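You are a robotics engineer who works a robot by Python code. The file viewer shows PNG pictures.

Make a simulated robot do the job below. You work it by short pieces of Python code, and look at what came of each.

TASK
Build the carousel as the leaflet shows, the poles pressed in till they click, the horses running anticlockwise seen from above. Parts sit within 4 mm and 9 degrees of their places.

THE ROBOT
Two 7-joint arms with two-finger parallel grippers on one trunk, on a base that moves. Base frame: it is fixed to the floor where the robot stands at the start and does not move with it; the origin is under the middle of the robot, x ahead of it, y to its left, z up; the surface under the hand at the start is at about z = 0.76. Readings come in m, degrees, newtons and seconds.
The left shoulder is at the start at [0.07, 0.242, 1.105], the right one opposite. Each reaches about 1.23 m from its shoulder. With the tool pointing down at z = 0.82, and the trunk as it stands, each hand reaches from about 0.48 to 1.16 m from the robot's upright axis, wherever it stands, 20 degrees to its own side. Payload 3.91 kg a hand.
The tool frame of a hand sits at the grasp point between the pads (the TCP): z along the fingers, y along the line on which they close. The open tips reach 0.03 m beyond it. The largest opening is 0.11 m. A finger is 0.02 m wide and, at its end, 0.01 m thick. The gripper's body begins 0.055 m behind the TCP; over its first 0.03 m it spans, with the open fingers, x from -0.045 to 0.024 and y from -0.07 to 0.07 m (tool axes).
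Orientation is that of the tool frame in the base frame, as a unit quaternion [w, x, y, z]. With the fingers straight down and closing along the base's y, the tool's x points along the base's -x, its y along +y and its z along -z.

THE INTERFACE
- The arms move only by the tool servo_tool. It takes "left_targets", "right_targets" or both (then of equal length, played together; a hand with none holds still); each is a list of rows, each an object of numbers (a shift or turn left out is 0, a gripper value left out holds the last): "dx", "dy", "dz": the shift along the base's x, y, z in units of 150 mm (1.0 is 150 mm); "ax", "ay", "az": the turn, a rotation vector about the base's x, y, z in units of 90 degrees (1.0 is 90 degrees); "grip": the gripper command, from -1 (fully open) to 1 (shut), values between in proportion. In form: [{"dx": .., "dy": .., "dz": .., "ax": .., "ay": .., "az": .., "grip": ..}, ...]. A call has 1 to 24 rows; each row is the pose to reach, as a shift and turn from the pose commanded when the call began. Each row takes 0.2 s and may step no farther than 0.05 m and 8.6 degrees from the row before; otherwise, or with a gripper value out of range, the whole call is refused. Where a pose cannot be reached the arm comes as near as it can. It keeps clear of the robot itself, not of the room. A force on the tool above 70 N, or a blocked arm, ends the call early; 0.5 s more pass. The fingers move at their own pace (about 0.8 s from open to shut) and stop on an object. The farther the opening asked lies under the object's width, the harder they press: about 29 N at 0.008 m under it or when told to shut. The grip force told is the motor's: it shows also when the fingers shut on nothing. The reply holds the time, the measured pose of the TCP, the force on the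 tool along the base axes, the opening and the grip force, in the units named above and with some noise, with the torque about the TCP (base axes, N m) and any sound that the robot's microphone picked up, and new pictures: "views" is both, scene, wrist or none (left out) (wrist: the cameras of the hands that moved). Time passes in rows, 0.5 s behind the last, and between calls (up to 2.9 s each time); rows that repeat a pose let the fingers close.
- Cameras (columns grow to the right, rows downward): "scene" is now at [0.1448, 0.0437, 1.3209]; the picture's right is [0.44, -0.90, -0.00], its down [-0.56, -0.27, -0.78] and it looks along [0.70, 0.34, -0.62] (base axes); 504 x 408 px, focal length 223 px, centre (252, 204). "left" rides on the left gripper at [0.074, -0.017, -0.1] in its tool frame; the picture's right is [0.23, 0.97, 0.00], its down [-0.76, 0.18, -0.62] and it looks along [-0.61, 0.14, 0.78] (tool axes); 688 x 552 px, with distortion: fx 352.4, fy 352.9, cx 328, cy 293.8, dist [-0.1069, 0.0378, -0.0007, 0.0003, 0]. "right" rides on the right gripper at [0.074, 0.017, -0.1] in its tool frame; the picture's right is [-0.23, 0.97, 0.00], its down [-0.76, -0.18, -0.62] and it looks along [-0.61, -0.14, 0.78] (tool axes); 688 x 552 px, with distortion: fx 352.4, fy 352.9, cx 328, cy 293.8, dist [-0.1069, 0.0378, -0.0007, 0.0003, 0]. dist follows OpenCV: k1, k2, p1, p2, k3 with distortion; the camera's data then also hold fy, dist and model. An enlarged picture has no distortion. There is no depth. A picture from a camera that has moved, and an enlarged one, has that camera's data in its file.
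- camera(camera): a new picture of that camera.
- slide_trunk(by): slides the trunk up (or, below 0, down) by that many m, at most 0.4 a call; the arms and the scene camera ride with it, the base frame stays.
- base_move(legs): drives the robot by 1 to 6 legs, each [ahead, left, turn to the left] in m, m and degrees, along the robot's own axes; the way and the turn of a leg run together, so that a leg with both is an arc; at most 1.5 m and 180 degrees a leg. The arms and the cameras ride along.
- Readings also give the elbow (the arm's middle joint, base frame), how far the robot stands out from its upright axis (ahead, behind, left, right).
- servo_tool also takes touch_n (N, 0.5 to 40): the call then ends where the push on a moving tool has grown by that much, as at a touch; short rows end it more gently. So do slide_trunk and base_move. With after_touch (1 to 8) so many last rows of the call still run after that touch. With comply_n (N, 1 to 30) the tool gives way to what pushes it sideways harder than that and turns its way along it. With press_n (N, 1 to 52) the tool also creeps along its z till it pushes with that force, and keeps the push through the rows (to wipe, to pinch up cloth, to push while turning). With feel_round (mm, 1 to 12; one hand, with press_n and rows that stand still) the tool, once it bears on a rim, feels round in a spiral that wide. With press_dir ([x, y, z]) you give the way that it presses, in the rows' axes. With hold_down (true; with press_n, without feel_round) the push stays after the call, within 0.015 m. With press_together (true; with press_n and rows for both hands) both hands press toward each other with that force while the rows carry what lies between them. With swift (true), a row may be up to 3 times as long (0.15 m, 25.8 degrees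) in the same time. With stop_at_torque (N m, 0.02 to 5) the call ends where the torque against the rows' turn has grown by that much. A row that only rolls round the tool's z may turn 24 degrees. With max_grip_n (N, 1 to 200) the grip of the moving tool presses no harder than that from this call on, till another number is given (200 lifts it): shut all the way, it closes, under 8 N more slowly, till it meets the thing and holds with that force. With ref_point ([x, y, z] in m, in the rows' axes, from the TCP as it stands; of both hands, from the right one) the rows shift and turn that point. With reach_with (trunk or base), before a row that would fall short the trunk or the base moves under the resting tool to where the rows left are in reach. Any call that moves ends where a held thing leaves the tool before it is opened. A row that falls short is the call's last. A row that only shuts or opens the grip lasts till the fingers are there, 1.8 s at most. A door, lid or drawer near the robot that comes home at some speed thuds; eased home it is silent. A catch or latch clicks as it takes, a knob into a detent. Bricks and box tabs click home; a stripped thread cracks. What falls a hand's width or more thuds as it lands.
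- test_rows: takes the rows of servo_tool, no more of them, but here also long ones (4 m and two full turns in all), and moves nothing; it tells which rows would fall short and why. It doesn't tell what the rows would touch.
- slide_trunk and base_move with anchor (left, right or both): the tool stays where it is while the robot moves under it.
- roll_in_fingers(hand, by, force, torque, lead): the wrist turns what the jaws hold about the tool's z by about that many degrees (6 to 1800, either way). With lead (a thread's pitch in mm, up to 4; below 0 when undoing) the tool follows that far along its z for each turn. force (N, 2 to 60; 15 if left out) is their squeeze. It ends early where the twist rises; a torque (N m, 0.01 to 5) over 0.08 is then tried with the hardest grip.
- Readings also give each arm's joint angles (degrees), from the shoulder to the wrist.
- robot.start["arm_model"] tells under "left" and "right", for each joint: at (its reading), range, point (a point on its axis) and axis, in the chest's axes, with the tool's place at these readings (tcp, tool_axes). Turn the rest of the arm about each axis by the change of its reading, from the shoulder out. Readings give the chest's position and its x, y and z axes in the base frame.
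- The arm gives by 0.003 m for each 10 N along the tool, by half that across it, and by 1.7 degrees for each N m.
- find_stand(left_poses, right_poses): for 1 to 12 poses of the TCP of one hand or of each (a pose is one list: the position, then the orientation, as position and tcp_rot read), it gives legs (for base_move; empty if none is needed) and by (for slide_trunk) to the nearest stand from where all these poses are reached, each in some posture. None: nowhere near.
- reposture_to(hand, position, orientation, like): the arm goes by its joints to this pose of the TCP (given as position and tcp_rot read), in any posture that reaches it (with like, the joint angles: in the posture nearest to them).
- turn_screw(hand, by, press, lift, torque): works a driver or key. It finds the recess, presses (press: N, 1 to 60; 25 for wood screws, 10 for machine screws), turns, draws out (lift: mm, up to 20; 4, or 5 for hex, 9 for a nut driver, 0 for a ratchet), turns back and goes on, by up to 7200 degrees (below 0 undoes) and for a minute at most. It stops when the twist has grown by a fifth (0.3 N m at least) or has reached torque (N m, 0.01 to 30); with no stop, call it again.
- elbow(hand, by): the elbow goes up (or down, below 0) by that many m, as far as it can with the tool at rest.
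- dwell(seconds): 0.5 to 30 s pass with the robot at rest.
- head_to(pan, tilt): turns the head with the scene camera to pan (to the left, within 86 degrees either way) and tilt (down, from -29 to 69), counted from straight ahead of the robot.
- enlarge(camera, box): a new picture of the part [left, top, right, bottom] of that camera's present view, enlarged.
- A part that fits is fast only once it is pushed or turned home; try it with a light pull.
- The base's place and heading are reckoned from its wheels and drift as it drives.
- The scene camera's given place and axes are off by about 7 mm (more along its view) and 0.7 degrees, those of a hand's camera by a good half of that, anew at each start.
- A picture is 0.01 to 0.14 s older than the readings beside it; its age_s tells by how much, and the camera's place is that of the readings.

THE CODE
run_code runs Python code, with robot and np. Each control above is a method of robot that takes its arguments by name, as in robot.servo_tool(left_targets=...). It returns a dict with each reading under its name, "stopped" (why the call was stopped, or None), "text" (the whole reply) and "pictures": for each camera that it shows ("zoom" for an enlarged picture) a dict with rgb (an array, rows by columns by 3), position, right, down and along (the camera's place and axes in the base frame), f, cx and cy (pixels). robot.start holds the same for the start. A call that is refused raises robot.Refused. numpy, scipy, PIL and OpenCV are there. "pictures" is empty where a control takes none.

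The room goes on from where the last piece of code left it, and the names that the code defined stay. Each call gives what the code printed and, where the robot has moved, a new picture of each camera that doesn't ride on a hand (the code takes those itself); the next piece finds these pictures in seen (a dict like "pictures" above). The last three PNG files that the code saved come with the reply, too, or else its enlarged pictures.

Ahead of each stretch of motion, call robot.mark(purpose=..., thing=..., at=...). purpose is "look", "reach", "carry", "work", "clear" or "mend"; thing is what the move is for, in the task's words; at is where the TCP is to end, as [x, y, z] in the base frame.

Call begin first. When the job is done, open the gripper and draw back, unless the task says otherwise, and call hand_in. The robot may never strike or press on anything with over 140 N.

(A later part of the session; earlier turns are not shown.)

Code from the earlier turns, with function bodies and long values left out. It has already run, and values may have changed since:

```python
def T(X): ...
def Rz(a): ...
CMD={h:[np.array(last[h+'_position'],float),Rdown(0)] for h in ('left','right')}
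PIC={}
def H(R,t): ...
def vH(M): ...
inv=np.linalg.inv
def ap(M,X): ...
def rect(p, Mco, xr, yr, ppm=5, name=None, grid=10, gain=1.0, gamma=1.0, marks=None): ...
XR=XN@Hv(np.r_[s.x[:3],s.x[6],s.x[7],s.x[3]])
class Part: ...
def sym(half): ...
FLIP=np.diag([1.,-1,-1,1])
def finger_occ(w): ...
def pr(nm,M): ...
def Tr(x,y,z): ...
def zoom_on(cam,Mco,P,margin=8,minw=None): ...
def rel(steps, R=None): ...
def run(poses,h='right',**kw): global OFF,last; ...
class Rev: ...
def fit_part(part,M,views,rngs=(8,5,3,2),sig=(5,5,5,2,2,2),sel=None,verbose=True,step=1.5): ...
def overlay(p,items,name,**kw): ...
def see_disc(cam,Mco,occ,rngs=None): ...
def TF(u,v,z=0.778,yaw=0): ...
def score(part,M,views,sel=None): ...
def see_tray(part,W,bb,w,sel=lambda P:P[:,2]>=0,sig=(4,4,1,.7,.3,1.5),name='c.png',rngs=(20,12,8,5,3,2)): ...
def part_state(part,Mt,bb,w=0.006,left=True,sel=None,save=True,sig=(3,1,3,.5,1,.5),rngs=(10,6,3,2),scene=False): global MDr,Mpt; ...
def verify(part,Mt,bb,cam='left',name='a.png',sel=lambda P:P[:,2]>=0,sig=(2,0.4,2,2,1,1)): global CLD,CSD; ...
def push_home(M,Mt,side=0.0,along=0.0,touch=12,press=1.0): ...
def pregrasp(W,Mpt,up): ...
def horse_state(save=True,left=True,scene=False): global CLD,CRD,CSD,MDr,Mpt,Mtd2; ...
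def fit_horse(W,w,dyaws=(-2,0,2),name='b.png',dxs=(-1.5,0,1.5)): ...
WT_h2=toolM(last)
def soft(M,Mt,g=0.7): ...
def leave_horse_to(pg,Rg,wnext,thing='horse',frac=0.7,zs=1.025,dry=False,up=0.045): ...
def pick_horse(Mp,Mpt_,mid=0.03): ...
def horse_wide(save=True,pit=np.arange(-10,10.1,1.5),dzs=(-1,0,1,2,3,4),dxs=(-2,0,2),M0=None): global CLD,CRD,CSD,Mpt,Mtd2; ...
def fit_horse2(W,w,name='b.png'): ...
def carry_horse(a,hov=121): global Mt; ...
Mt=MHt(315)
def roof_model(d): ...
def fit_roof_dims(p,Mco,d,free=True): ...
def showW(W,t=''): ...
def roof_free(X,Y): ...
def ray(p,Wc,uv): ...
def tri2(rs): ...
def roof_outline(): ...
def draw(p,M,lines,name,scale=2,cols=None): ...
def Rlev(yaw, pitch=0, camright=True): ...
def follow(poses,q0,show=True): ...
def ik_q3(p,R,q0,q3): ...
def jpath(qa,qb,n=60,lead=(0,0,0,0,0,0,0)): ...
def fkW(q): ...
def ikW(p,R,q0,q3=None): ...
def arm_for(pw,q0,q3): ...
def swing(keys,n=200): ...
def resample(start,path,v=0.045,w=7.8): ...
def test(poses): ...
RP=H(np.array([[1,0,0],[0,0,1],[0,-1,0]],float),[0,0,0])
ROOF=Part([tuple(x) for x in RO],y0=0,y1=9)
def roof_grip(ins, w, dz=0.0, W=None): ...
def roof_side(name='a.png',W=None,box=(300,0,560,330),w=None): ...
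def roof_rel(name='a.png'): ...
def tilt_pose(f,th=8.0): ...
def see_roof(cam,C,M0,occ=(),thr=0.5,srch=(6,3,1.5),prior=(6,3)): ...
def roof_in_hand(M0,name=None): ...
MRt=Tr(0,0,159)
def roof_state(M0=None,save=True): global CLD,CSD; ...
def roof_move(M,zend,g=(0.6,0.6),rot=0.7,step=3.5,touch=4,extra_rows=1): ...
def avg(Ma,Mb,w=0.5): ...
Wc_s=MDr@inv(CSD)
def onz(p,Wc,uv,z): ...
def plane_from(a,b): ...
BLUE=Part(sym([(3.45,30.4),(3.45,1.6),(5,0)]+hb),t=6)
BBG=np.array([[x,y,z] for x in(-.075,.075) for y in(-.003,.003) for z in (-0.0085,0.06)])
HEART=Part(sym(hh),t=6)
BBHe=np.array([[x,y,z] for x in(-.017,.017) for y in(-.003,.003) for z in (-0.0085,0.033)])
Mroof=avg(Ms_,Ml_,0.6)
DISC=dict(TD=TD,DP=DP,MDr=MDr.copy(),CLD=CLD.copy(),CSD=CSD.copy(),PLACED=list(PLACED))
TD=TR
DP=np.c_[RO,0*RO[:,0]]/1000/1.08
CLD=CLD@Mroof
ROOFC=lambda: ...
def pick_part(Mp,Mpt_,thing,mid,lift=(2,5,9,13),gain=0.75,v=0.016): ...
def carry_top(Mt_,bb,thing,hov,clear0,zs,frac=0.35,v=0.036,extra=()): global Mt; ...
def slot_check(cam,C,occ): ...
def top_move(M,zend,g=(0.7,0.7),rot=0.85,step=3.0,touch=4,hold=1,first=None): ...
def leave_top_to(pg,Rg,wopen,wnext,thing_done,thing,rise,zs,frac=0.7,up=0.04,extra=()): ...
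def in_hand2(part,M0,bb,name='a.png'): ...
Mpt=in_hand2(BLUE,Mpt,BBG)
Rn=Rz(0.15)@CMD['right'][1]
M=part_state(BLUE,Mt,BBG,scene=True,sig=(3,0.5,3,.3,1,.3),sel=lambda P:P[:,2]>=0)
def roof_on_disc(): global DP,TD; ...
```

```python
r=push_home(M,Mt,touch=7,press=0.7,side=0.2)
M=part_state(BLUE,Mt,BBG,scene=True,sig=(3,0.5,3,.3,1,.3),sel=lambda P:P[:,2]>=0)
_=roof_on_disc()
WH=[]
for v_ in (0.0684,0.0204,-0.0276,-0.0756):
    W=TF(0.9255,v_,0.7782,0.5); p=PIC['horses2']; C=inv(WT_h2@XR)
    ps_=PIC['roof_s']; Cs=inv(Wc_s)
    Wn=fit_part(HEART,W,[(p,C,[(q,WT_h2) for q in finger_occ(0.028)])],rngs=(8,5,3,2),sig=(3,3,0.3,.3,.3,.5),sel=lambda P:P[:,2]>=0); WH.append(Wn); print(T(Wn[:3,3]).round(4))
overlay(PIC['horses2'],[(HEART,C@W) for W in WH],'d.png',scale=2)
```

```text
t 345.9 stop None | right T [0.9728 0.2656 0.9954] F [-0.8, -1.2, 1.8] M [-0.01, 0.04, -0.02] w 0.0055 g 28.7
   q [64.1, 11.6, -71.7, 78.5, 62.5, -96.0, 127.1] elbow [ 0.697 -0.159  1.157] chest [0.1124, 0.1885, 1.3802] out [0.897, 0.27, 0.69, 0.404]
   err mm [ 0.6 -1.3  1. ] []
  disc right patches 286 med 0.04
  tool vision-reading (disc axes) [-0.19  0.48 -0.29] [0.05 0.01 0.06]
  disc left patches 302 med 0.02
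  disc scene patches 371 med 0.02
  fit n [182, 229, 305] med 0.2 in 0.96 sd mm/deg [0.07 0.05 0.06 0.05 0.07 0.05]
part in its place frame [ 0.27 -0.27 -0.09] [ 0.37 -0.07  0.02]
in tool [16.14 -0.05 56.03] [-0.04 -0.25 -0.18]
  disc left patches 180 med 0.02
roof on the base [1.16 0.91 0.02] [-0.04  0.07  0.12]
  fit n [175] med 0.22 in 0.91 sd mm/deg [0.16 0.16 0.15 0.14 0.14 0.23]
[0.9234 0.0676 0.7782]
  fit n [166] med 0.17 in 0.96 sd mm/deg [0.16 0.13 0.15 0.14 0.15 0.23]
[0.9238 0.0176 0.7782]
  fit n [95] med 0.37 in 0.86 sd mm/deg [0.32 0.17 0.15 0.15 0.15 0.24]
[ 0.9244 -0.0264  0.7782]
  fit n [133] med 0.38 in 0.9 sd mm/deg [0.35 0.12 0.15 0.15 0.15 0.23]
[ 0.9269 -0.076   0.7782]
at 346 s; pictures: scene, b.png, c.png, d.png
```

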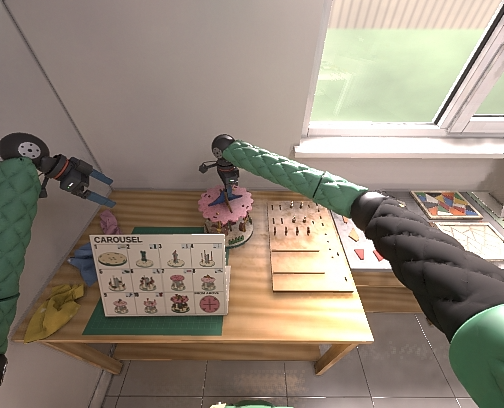

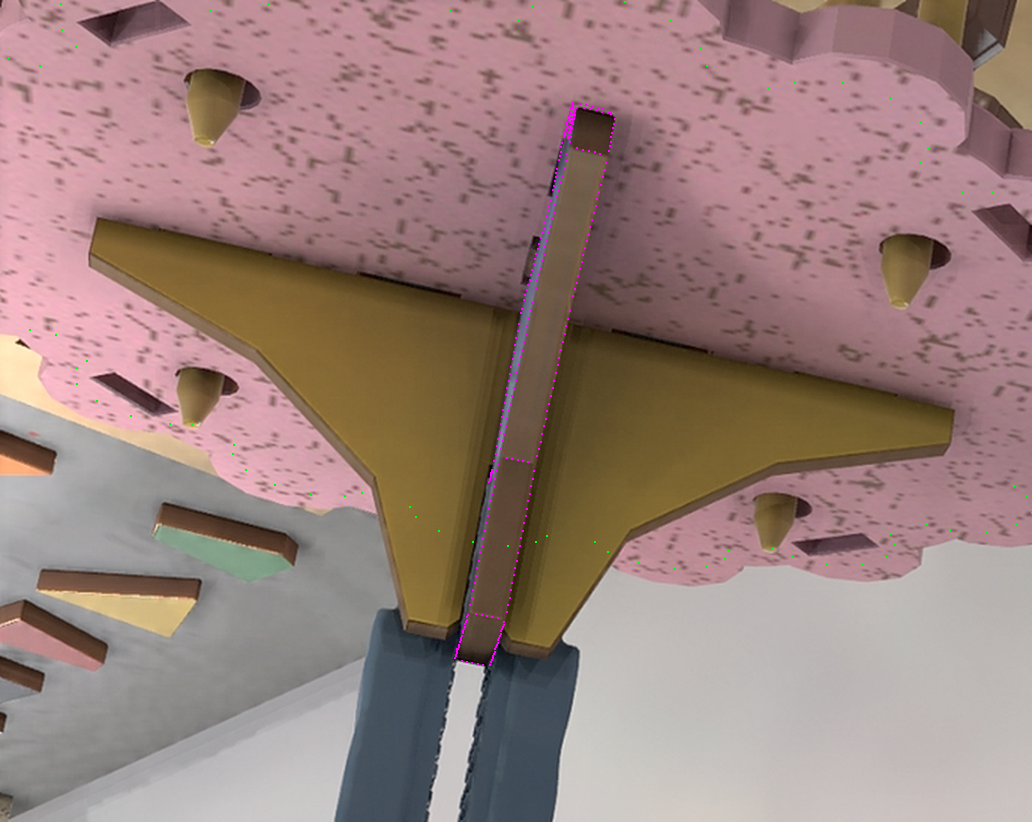

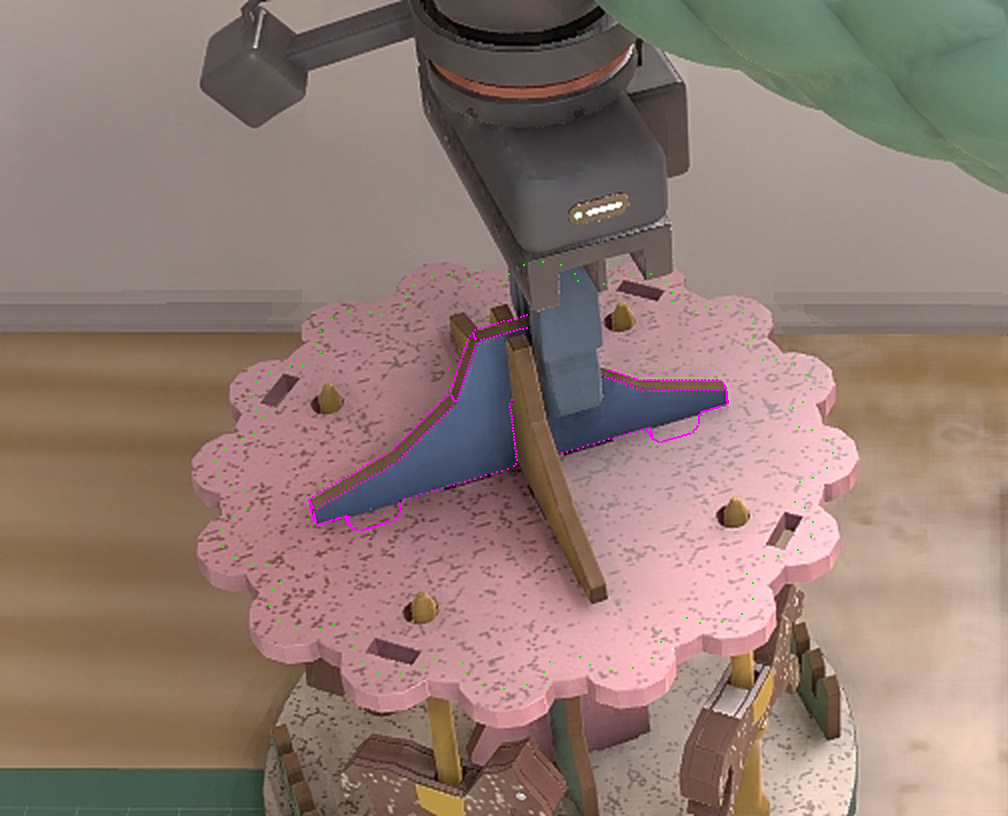

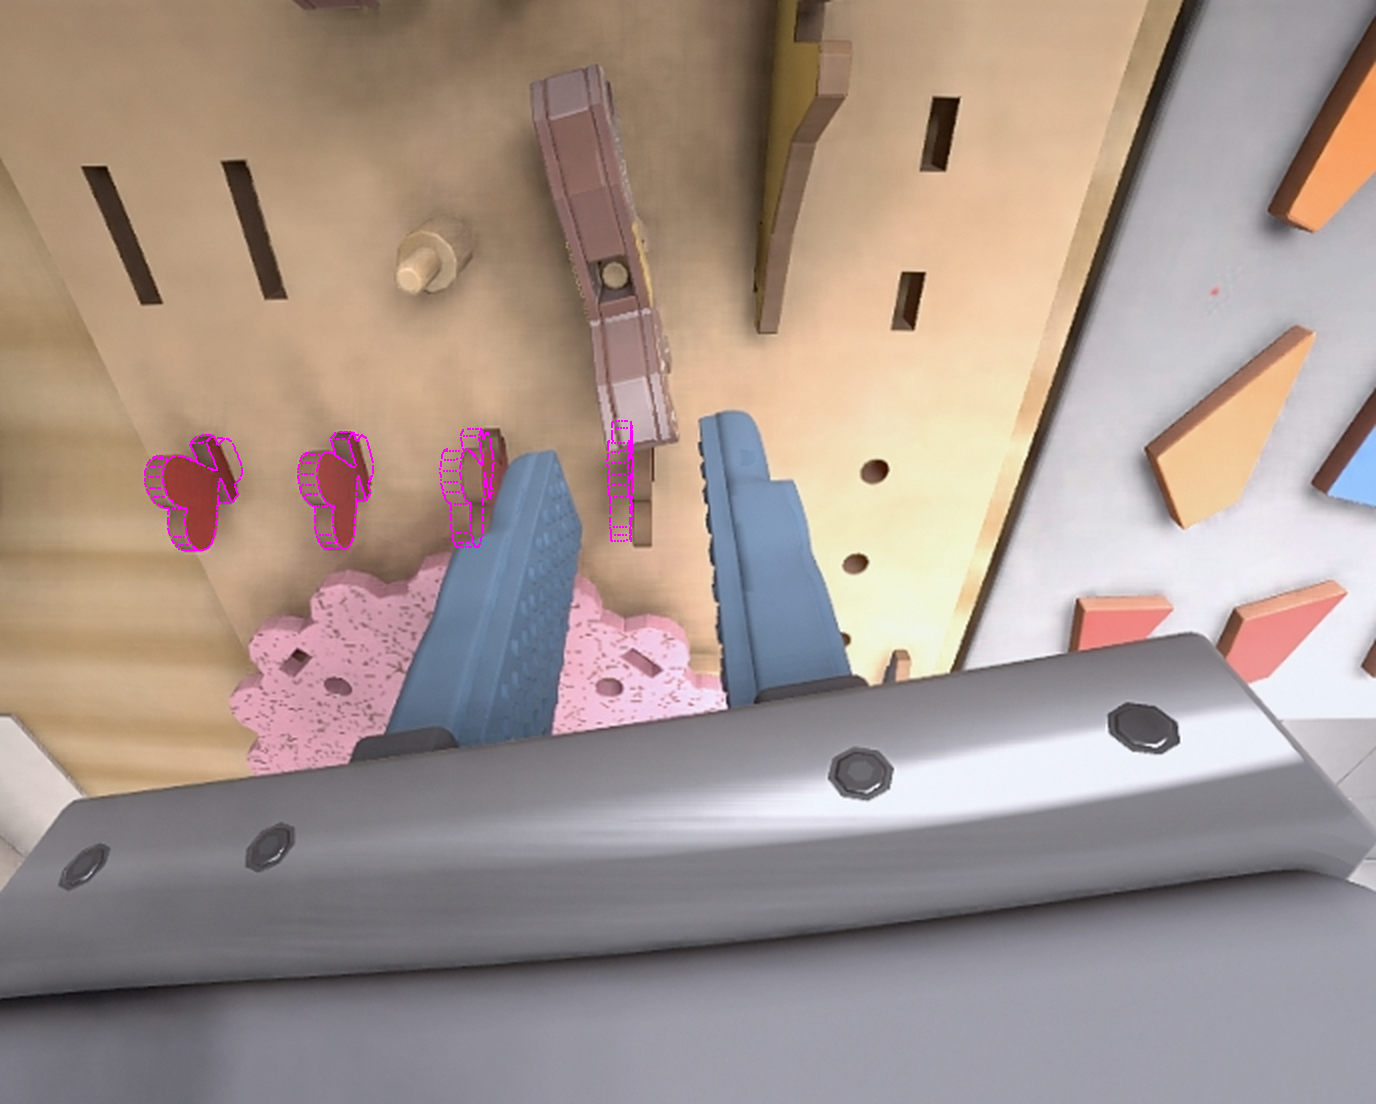

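```python
MtB=Mt.copy()
WH=[TF(0.9245+0.0004*i,0.068-0.05*i,0.7782,0.5) for i in range(4)]
MHe=Tr(0,0,41)@FLIP
pg,Rg=pregrasp(WH[0],MHe,0.036); print(T(pg))
PART=BLUE
leave_top_to(pg,Rg,0.02,0.024,'blue gable','heart',0.046,1.055,frac=0.8,up=0.11)
Mv=verify(BLUE,MtB,BBG,'scene',sig=(2,0.4,2,2,1,1))
Mp=see_tray(HEART,WH[0],BBHe,0.024,rngs=(20,12,8,5,3,2))
```

```text
[0.9245 0.068  0.8552]
  clearance mm (row): {'finger': (np.float64(19.3), 0), 'body': (np.float64(42.5), 15), 'back': (np.float64(71.6), 15), 'flange': (np.float64(66.7), 15), 'wrist': (np.float64(98.0), 15), 'cam': (np.float64(88.2), 15)}
15 rows: every row is in reach
opened 0.0202 [-0.2, 0.0, -0.4] None []
t 350.9 stop None | right T [0.9257 0.0671 0.8548] F [-0.4, 0.0, 0.7] M [-0.01, 0.0, -0.01] w 0.0234 g 0.0
   q [58.4, 30.9, -80.2, 88.7, 63.0, -82.3, 56.8] elbow [ 0.625 -0.332  1.134] chest [0.1127, 0.1859, 1.3817] out [0.848, 0.27, 0.689, 0.576]
   err mm [ 1.3 -0.6 -0.4] deg [-0.15  0.33  0.02]
   >> ["right joints allow a turn about the tool's z of: [160.0, -230.0]"]
  disc scene patches 392 med 0.02
  fit n [371] med 0.19 in 0.96 sd mm/deg [0.13 0.19 0.22 0.24 0.17 0.2 ]
placed [ 0.47 -0.03  0.2 ] [-0.19 -0.23  0.24]
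  fit n [137] med 0.23 in 0.86 sd mm/deg [0.13 0.04 0.27 0.08 0.14 0.09]
in tool [ 0.61  0.89 76.79] [-0.14 -0.36 -0.06]
in table [924.58  67.89 778.01] [ 0.07 -0.01  0.58]
at 351 s; pictures: scene, a.png, c.png
```

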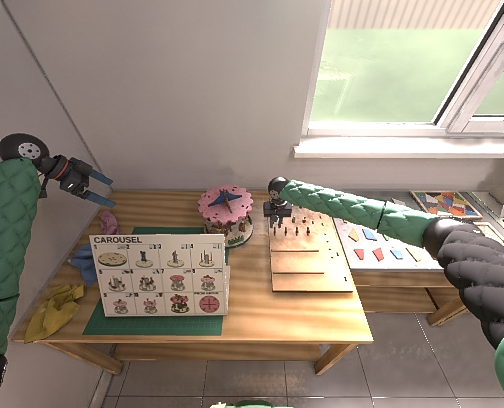

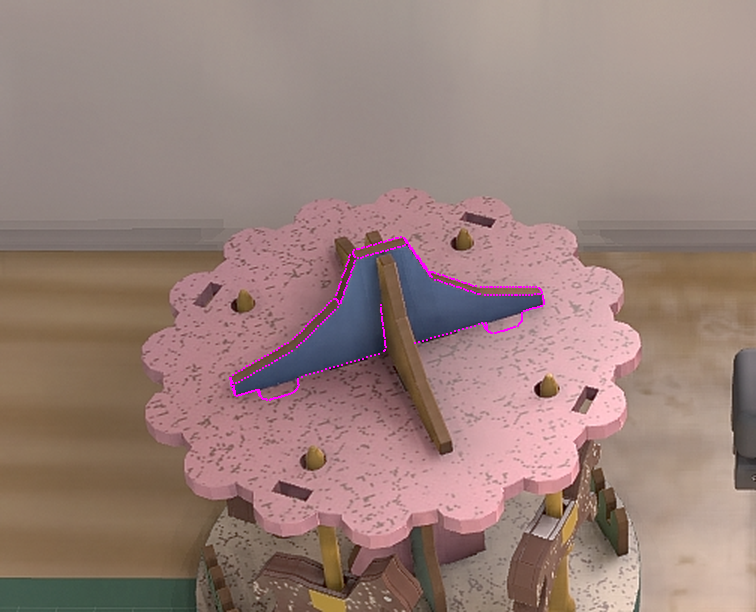

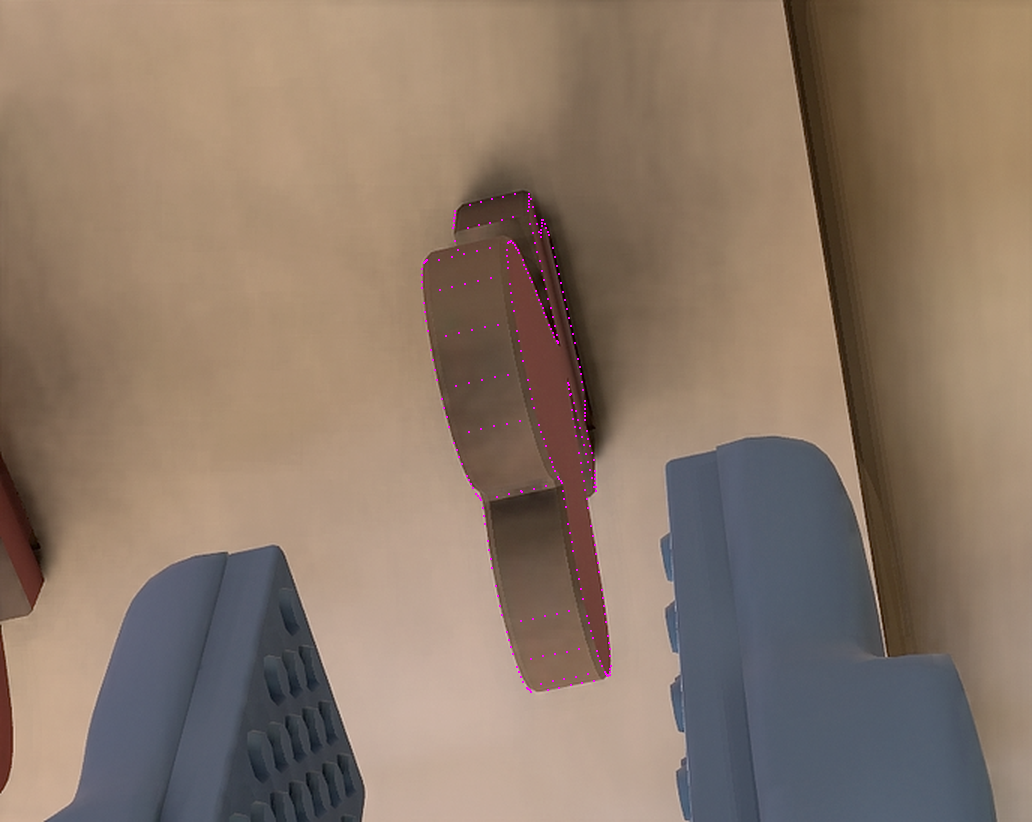

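```python
def MHeart(a): return H(Rz(135 if a in (45,225) else 225),Rz(a)@[0.097,0,0])
def heart_in_hand(M0,name='d.png'):
    pz=zoom_on('right',inv(XR)@M0,BBHe,20); fo=[(q,np.eye(4)) for q in finger_occ(0.006)]; res=[]
    for dz in (0,3,6,9,12):
        Mh=fit_part(HEART,M0@Tr(0,0,-dz),[(pz,inv(XR),fo)],rngs=(12,8,5,3,2),sig=(2,0.3,3,.3,1,.3),sel=lambda P:P[:,2]>=0,verbose=False)
        res.append((score(HEART,Mh,[(pz,inv(XR),fo)],lambda P:P[:,2]>=0),Mh))
    s_,Mh=min(res,key=lambda x:x[0]); pr('in tool (score %.2f)'%s_,Mh@FLIP); overlay(pz,[(HEART,inv(XR)@Mh)],name,scale=1.5); return Mh
def fetch_heart(Mp,a,zs):
    global Mpt,PART,M
    Mpt=MHe.copy(); r=pick_part(Mp,Mpt,'heart',0.028,v=0.014); Mpt=heart_in_hand(Mpt)
    D=vH(inv(MHe)@Mpt)
    if r['stopped'] is None and abs(D[2])<0.003 and abs(np.degrees(D[4]))<3:
        PART=HEART
        carry_top(MHeart(a),BBHe,'heart',13,0.13,zs,frac=0.3,v=0.038)
        M=part_state(HEART,Mt,BBHe,scene=True,sig=(2,0.3,2,.3,1,.3))
fetch_heart(Mp,45,1.078)
```

```text
t 352.8 stop None | right T [0.9232 0.0681 0.8177] F [0.2, -0.1, 0.5] M [-0.01, 0.03, -0.01] w 0.0054 g 28.7
   q [56.4, 29.9, -80.6, 86.1, 61.4, -80.1, 55.9] elbow [ 0.619 -0.327  1.119] chest [0.1126, 0.186, 1.3817] out [0.847, 0.27, 0.689, 0.568]
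   err mm [-1.3 -0.4 -1.5] ["right joints allow a turn about the tool's z of: [160.0, -230.0]"]
t 354.2 stop None | right T [0.9238 0.067  0.8322] F [-0.2, -0.2, 0.1] M [0.0, -0.04, -0.02] w 0.0054 g 28.9
   q [57.4, 30.3, -80.9, 87.0, 62.2, -80.7, 56.4] elbow [ 0.62  -0.326  1.125] chest [0.1125, 0.186, 1.3807] out [0.847, 0.27, 0.688, 0.57]
   err mm [-0.5 -1.4 -0. ] []
in tool (score 0.84) [ 0.74 -0.09 49.26] [-0.02 -0.26 -0.02]
at 354 s; pictures: scene, d.png
```

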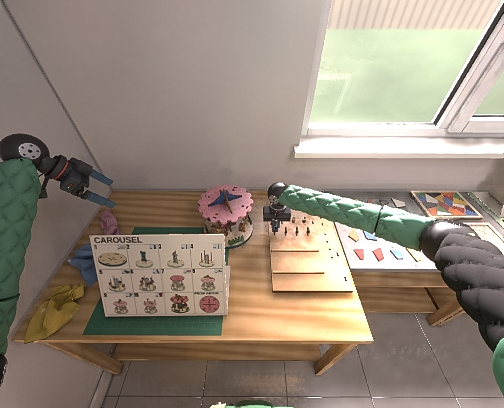

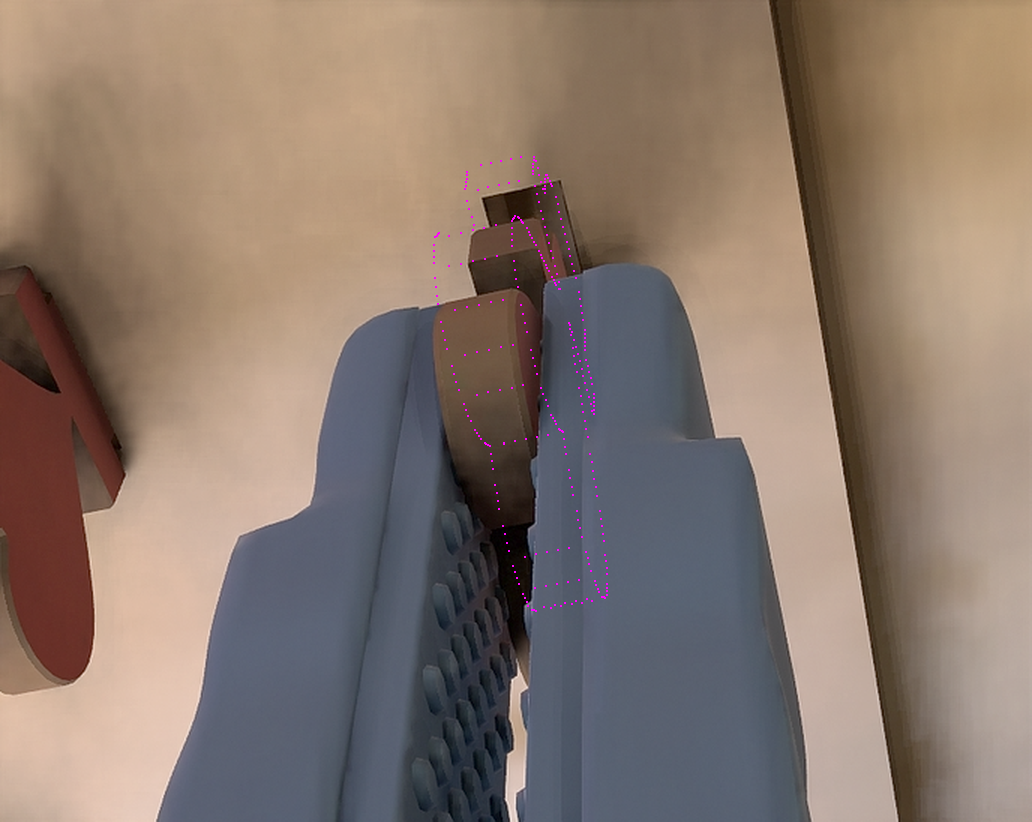

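```python
selH=lambda P:(P[:,2]>=-1e-6)&~((np.abs(P[:,1])<0.0028)&(P[:,2]>0.006)&(np.abs(P[:,0])>0.0005)&(np.abs(P[:,0])<0.0155))
def heart_in_hand(M0,name='d.png'):
    pz=zoom_on('right',inv(XR)@M0,BBHe,20); fo=[(q,np.eye(4)) for q in finger_occ(0.006)]; res=[]
    for dz in np.arange(-3,12.1,0.75):
        for dx in (-1.5,-0.75,0,0.75,1.5):
            Mc=M0@Tr(dx,0,-dz); res.append((score(HEART,Mc,[(pz,inv(XR),fo)],selH),dz,dx,Mc))
    res.sort(key=lambda x:x[0]); out=[]
    for x in res[:5]:
        Mh=fit_part(HEART,x[3],[(pz,inv(XR),fo)],rngs=(8,5,3,2),sig=(2,0.3,3,.3,1,.3),sel=selH,verbose=False); out.append((score(HEART,Mh,[(pz,inv(XR),fo)],selH),Mh))
    s_,Mh=min(out,key=lambda x:x[0]); pr('in tool (score %.2f)'%s_,Mh@FLIP); overlay(pz,[(HEART,inv(XR)@Mh)],name,scale=1.5); return Mh
Mpt=heart_in_hand(MHe)
```

```text
in tool (score 0.58) [-0.96  0.01 39.87] [-0.12 -0.3   0.04]
at 354 s; pictures: d.png
```

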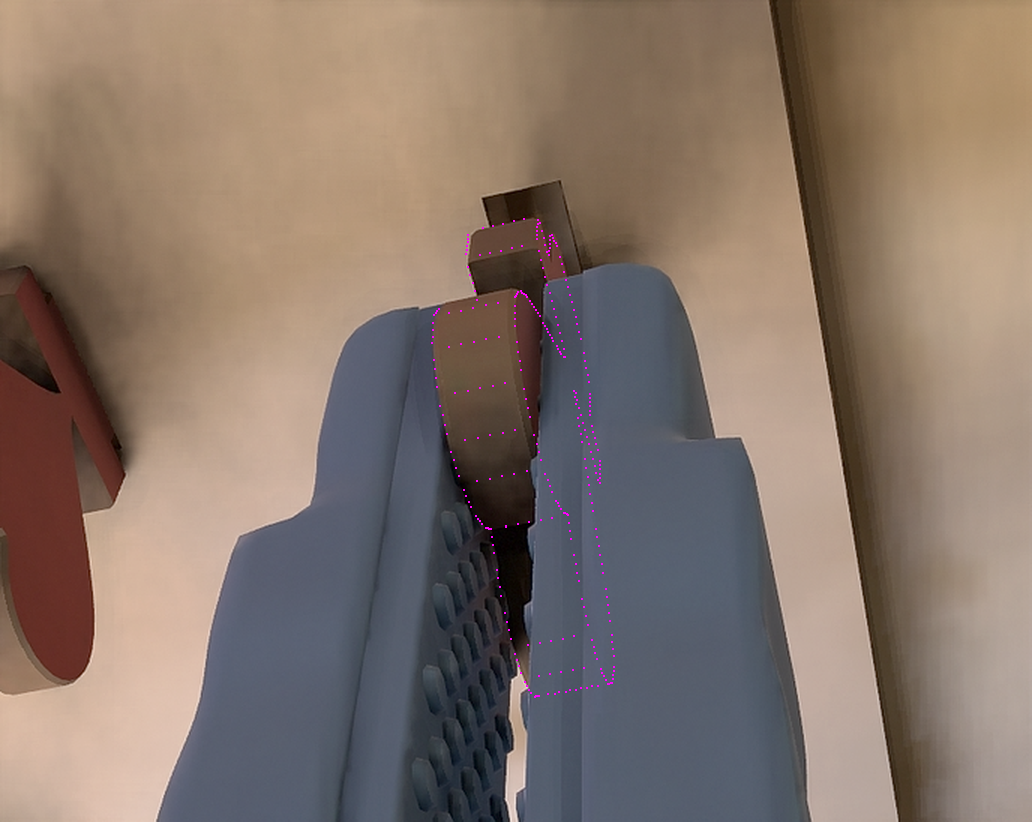

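```python
PART=HEART
carry_top(MHeart(45),BBHe,'heart',13,0.13,1.078,frac=0.3,v=0.038)
M=part_state(HEART,Mt,BBHe,scene=True,sig=(2,0.3,2,.3,1,.3),sel=lambda P:selH(P)|(P[:,2]<0))
pl=zoom_on('left',CLD@M,BBHe,4); sgn=1 if ap(inv(M),inv(CLD)[None,:3,3])[0,1]>0 else -1
rect(pl,CLD@M@H(np.array([[1,0,0],[0,0,-1],[0,1,0.]]),[0,0.003*sgn,0]),(-22,22),(-13,36),ppm=20,name='d.png',grid=5,gain=1.5,marks=[np.array(HEART.poly)])
```

```text
clearance mm (row): {'finger': (np.float64(13.9), 21), 'body': (np.float64(42.2), 0), 'back': (np.float64(71.3), 0), 'flange': (np.float64(62.5), 0), 'wrist': (np.float64(84.9), 0), 'cam': (np.float64(85.8), 0), 'held': (np.float64(27.3), 13)}
15 rows: every row is in reach
t 359.0 stop None | right T [0.9984 0.3713 0.992 ] F [0.8, 0.3, -0.1] M [-0.03, 0.01, -0.01] w 0.0054 g 29.3
   q [68.6, 0.3, -76.7, 63.6, 65.0, -91.5, 80.9] elbow [ 0.717 -0.052  1.191] chest [0.1127, 0.1898, 1.3816] out [0.92, 0.27, 0.691, 0.309]
   err mm [-0.1 -0.1 -0.2] deg [-0.21  0.13  0.13]
   >> ["right joints allow a turn about the tool's z of: [110.0, -250.0]"]
  disc right patches 203 med 0.04
  tool vision-reading (disc axes) [ 0.24 -1.18  0.22] [-0.13  0.24 -0.  ]
  disc left patches 240 med 0.02
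  disc scene patches 390 med 0.02
  fit n [68, 95, 91] med 0.39 in 0.85 sd mm/deg [0.07 0.04 0.08 0.08 0.16 0.1 ]
part in its place frame [-0.76  1.07 13.21] [ 0.4  -0.16  0.13]
in tool [-0.93  0.07 39.72] [-0.21 -0.31  0.03]
at 359 s; pictures: scene, b.png, c.png, d.png
```

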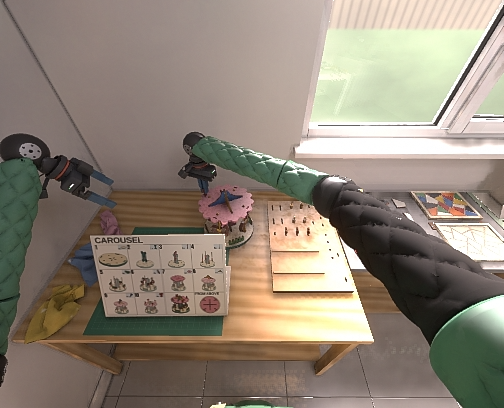

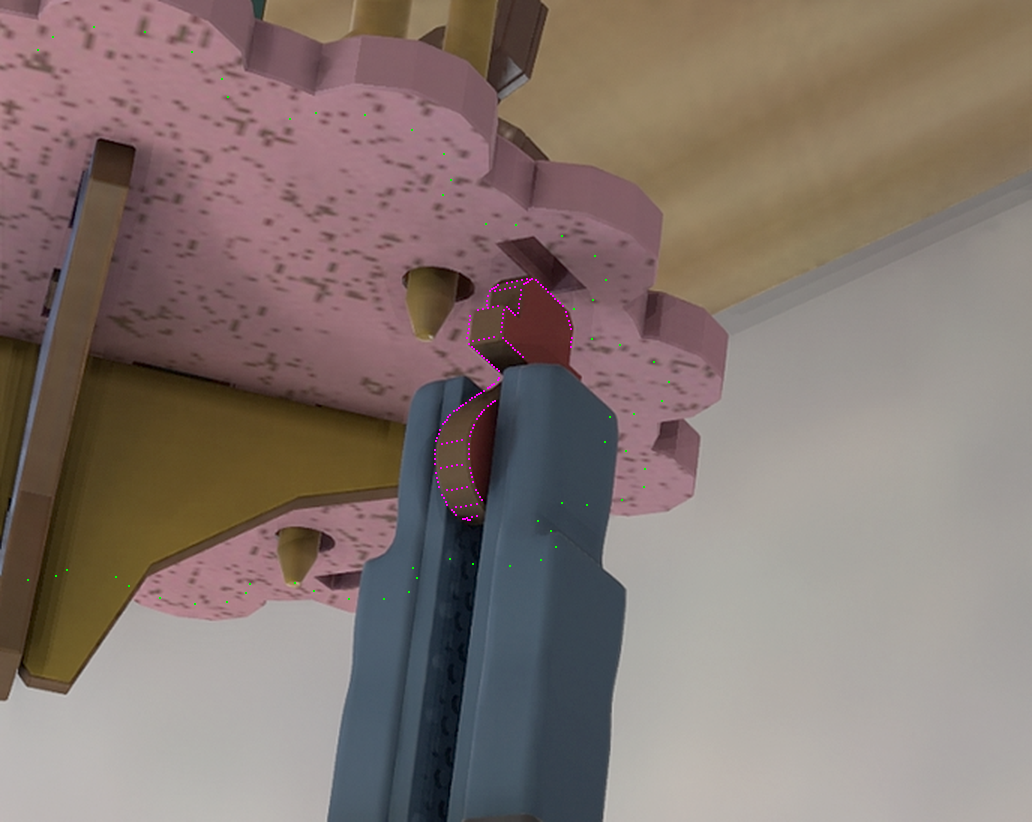

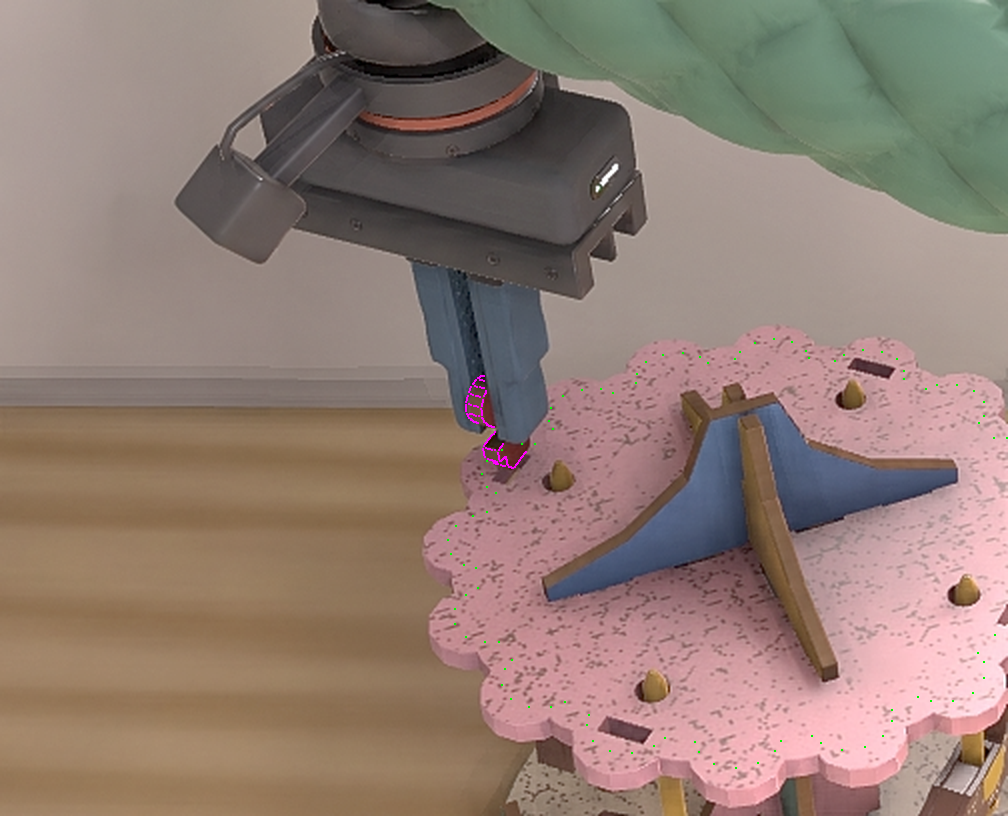

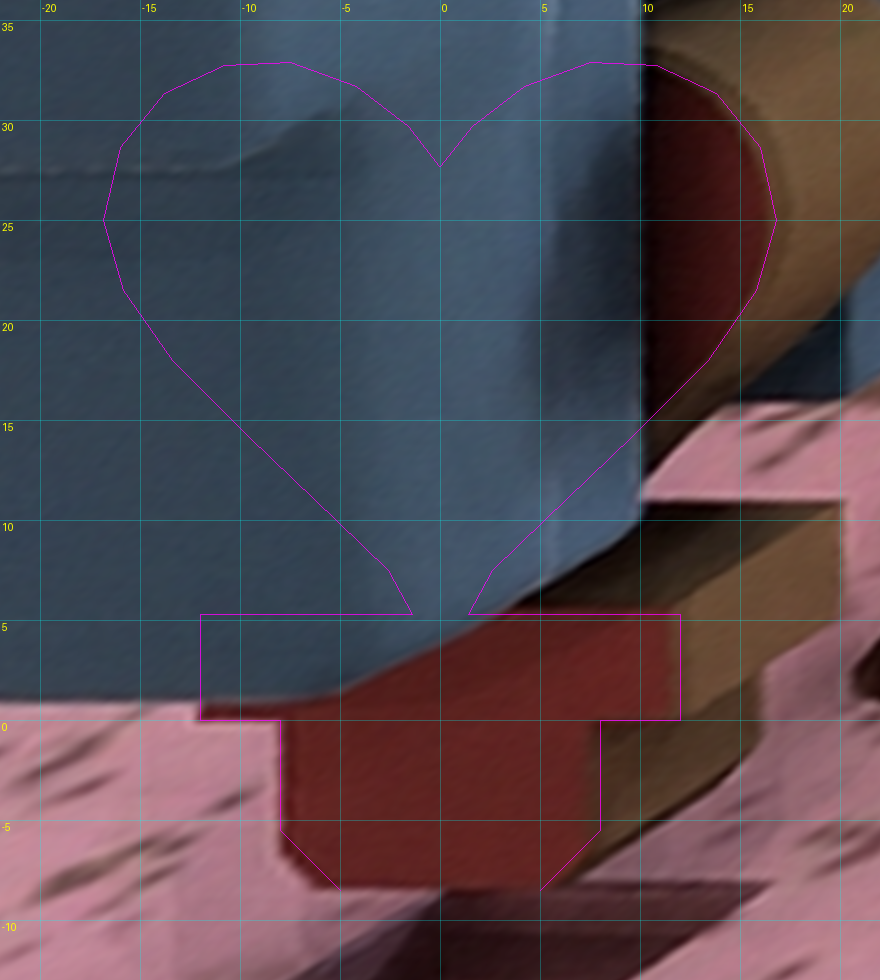

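```python
hh=[(6,-8.5),(8,-6.5),(8,0),(12,0),(12,5.6),(1.5,5.6),(2.6,7.5),(5.2,10),(9.6,14.2),(13.5,18),(15.9,21.5),(17,25),(16.2,28.6),(13.9,31.4),(10.8,32.9),(7.5,33.1),(4.2,31.8),(1.6,29.7),(0.01,27.7)]
HEART=Part(sym(hh),t=6); PART=HEART
def heart_state():
    M=part_state(HEART,Mt,BBHe,scene=True,sig=(2,0.3,2,.3,1,.3),sel=lambda P:selH(P)); Mr=roof_on_disc(); return M
def heart_set(M,gx=0.7,steps=((0.35,10.3),(0.6,8.6),(0.8,7.6),(1.0,7.3),(1.1,7.2),(1.1,7.2)),touch=3):
    D=inv(Mt)@M; x,y,z=D[:3,3]*1000; y+=np.radians(np.degrees(vH(D)[3]))*8.5
    return run(rel([tuple(Mt[:3,:3]@[-gx*x,-f*y,zz-z]) for f,zz in steps]),touch_n=touch)
robot.mark(purpose='work',thing='heart',at=(CMD['right'][0]-[0,0,0.0132]).tolist())
r=heart_set(M); M=heart_state()
```

```text
t 360.3 stop None | right T [0.9973 0.3731 0.9866] F [0.2, -0.8, 0.3] M [0.01, 0.03, 0.0] w 0.0054 g 29.1
   q [68.9, 0.2, -77.7, 63.3, 65.8, -90.8, 81.1] elbow [ 0.716 -0.052  1.194] chest [0.1133, 0.1896, 1.3793] out [0.919, 0.27, 0.691, 0.308]
   err mm [-1.2  0.1  0.5] []
  disc right patches 188 med 0.03
  tool vision-reading (disc axes) [ 0.61 -1.09 -0.8 ] [-0.09  0.24 -0.13]
  disc left patches 239 med 0.02
  disc scene patches 388 med 0.02
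  fit n [68, 74, 71] med 0.31 in 0.89 sd mm/deg [0.07 0.04 0.09 0.08 0.19 0.11]
part in its place frame [ 0.24 -0.27  6.92] [0.36 0.06 0.04]
in tool [-1.19  0.07 39.79] [-0.22 -0.55  0.01]
  disc left patches 180 med 0.02
roof on the base [ 0.91  0.88 -0.01] [-0.02 -0.03  0.23]
at 360 s; pictures: scene, a.png, b.png, c.png
```

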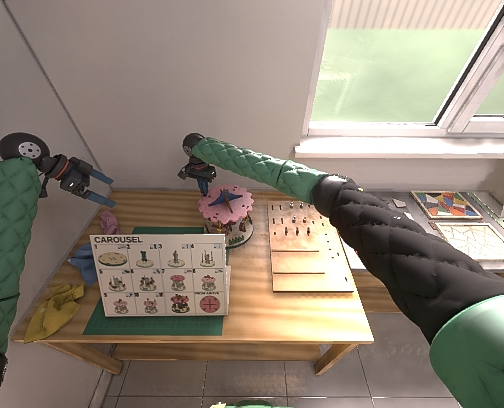

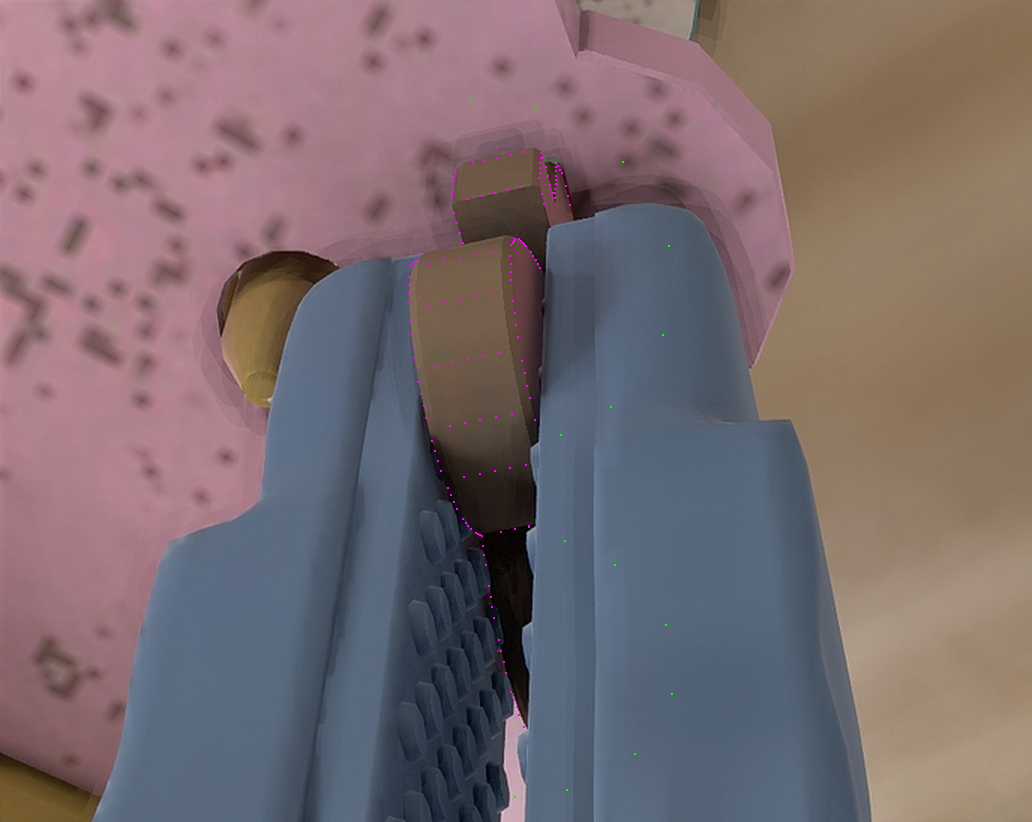

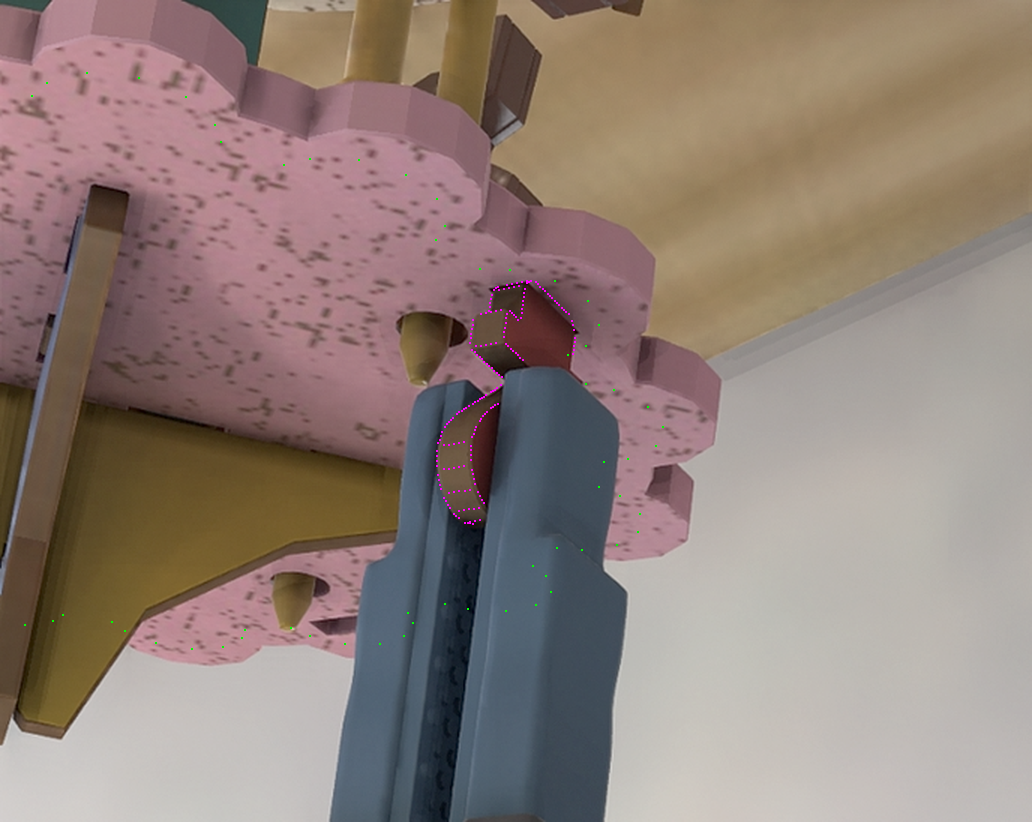

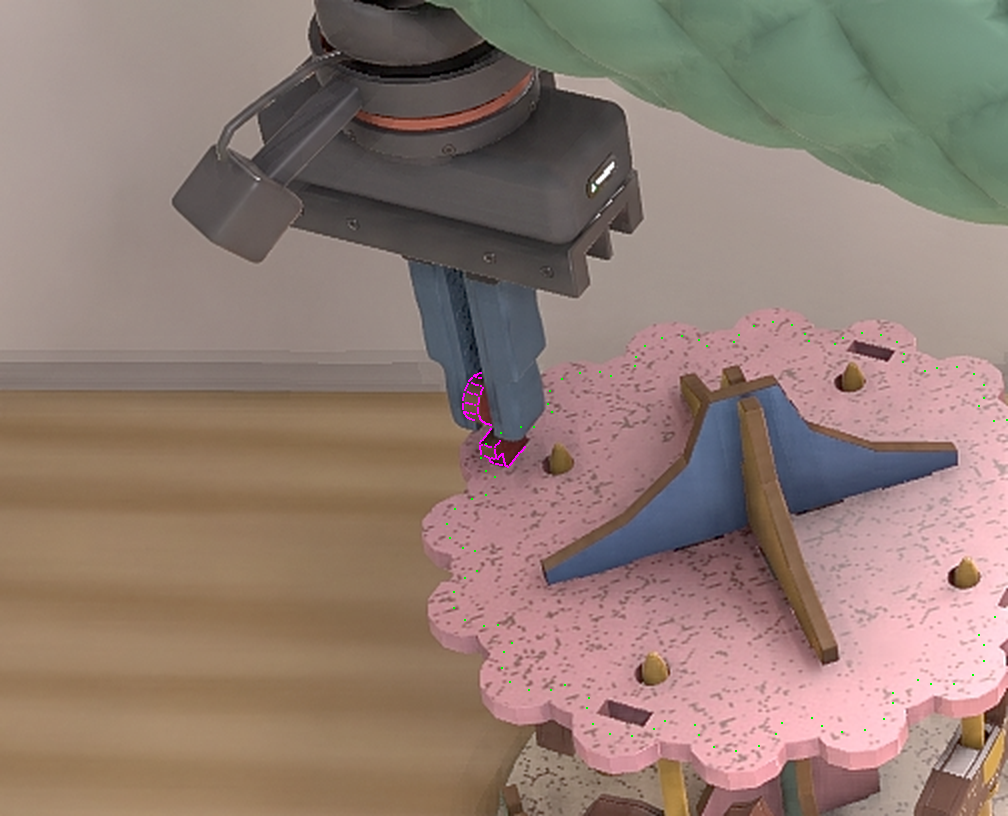

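```python
r=push_home(M,Mt,touch=3,press=-0.2,side=0.2,along=-0.15); M=heart_state()
```

```text
t 361.5 stop None | right T [0.999  0.372  0.9788] F [-0.1, -0.1, -0.3] M [0.0, -0.02, 0.01] w 0.0054 g 28.4
   q [68.5, 0.2, -77.8, 63.0, 65.5, -90.4, 81.0] elbow [ 0.713 -0.053  1.192] chest [0.1132, 0.1896, 1.3794] out [0.919, 0.27, 0.691, 0.308]
   err mm [ 0.5 -0.3 -0.6] []
  disc right patches 170 med 0.03
  tool vision-reading (disc axes) [-0.64  0.79  0.6 ] [-0.12  0.24 -0.13]
  disc left patches 239 med 0.02
  disc scene patches 387 med 0.02
  fit n [69, 73, 71] med 0.27 in 0.91 sd mm/deg [0.07 0.04 0.09 0.08 0.18 0.11]
part in its place frame [ 0.16 -0.13  0.45] [0.4  0.08 0.01]
in tool [-1.17  0.07 39.72] [-0.2  -0.55 -0.01]
  disc left patches 182 med 0.02
roof on the base [ 0.86  0.87 -0.01] [-0.01 -0.04  0.29]
at 362 s; pictures: scene, a.png, b.png, c.png
```

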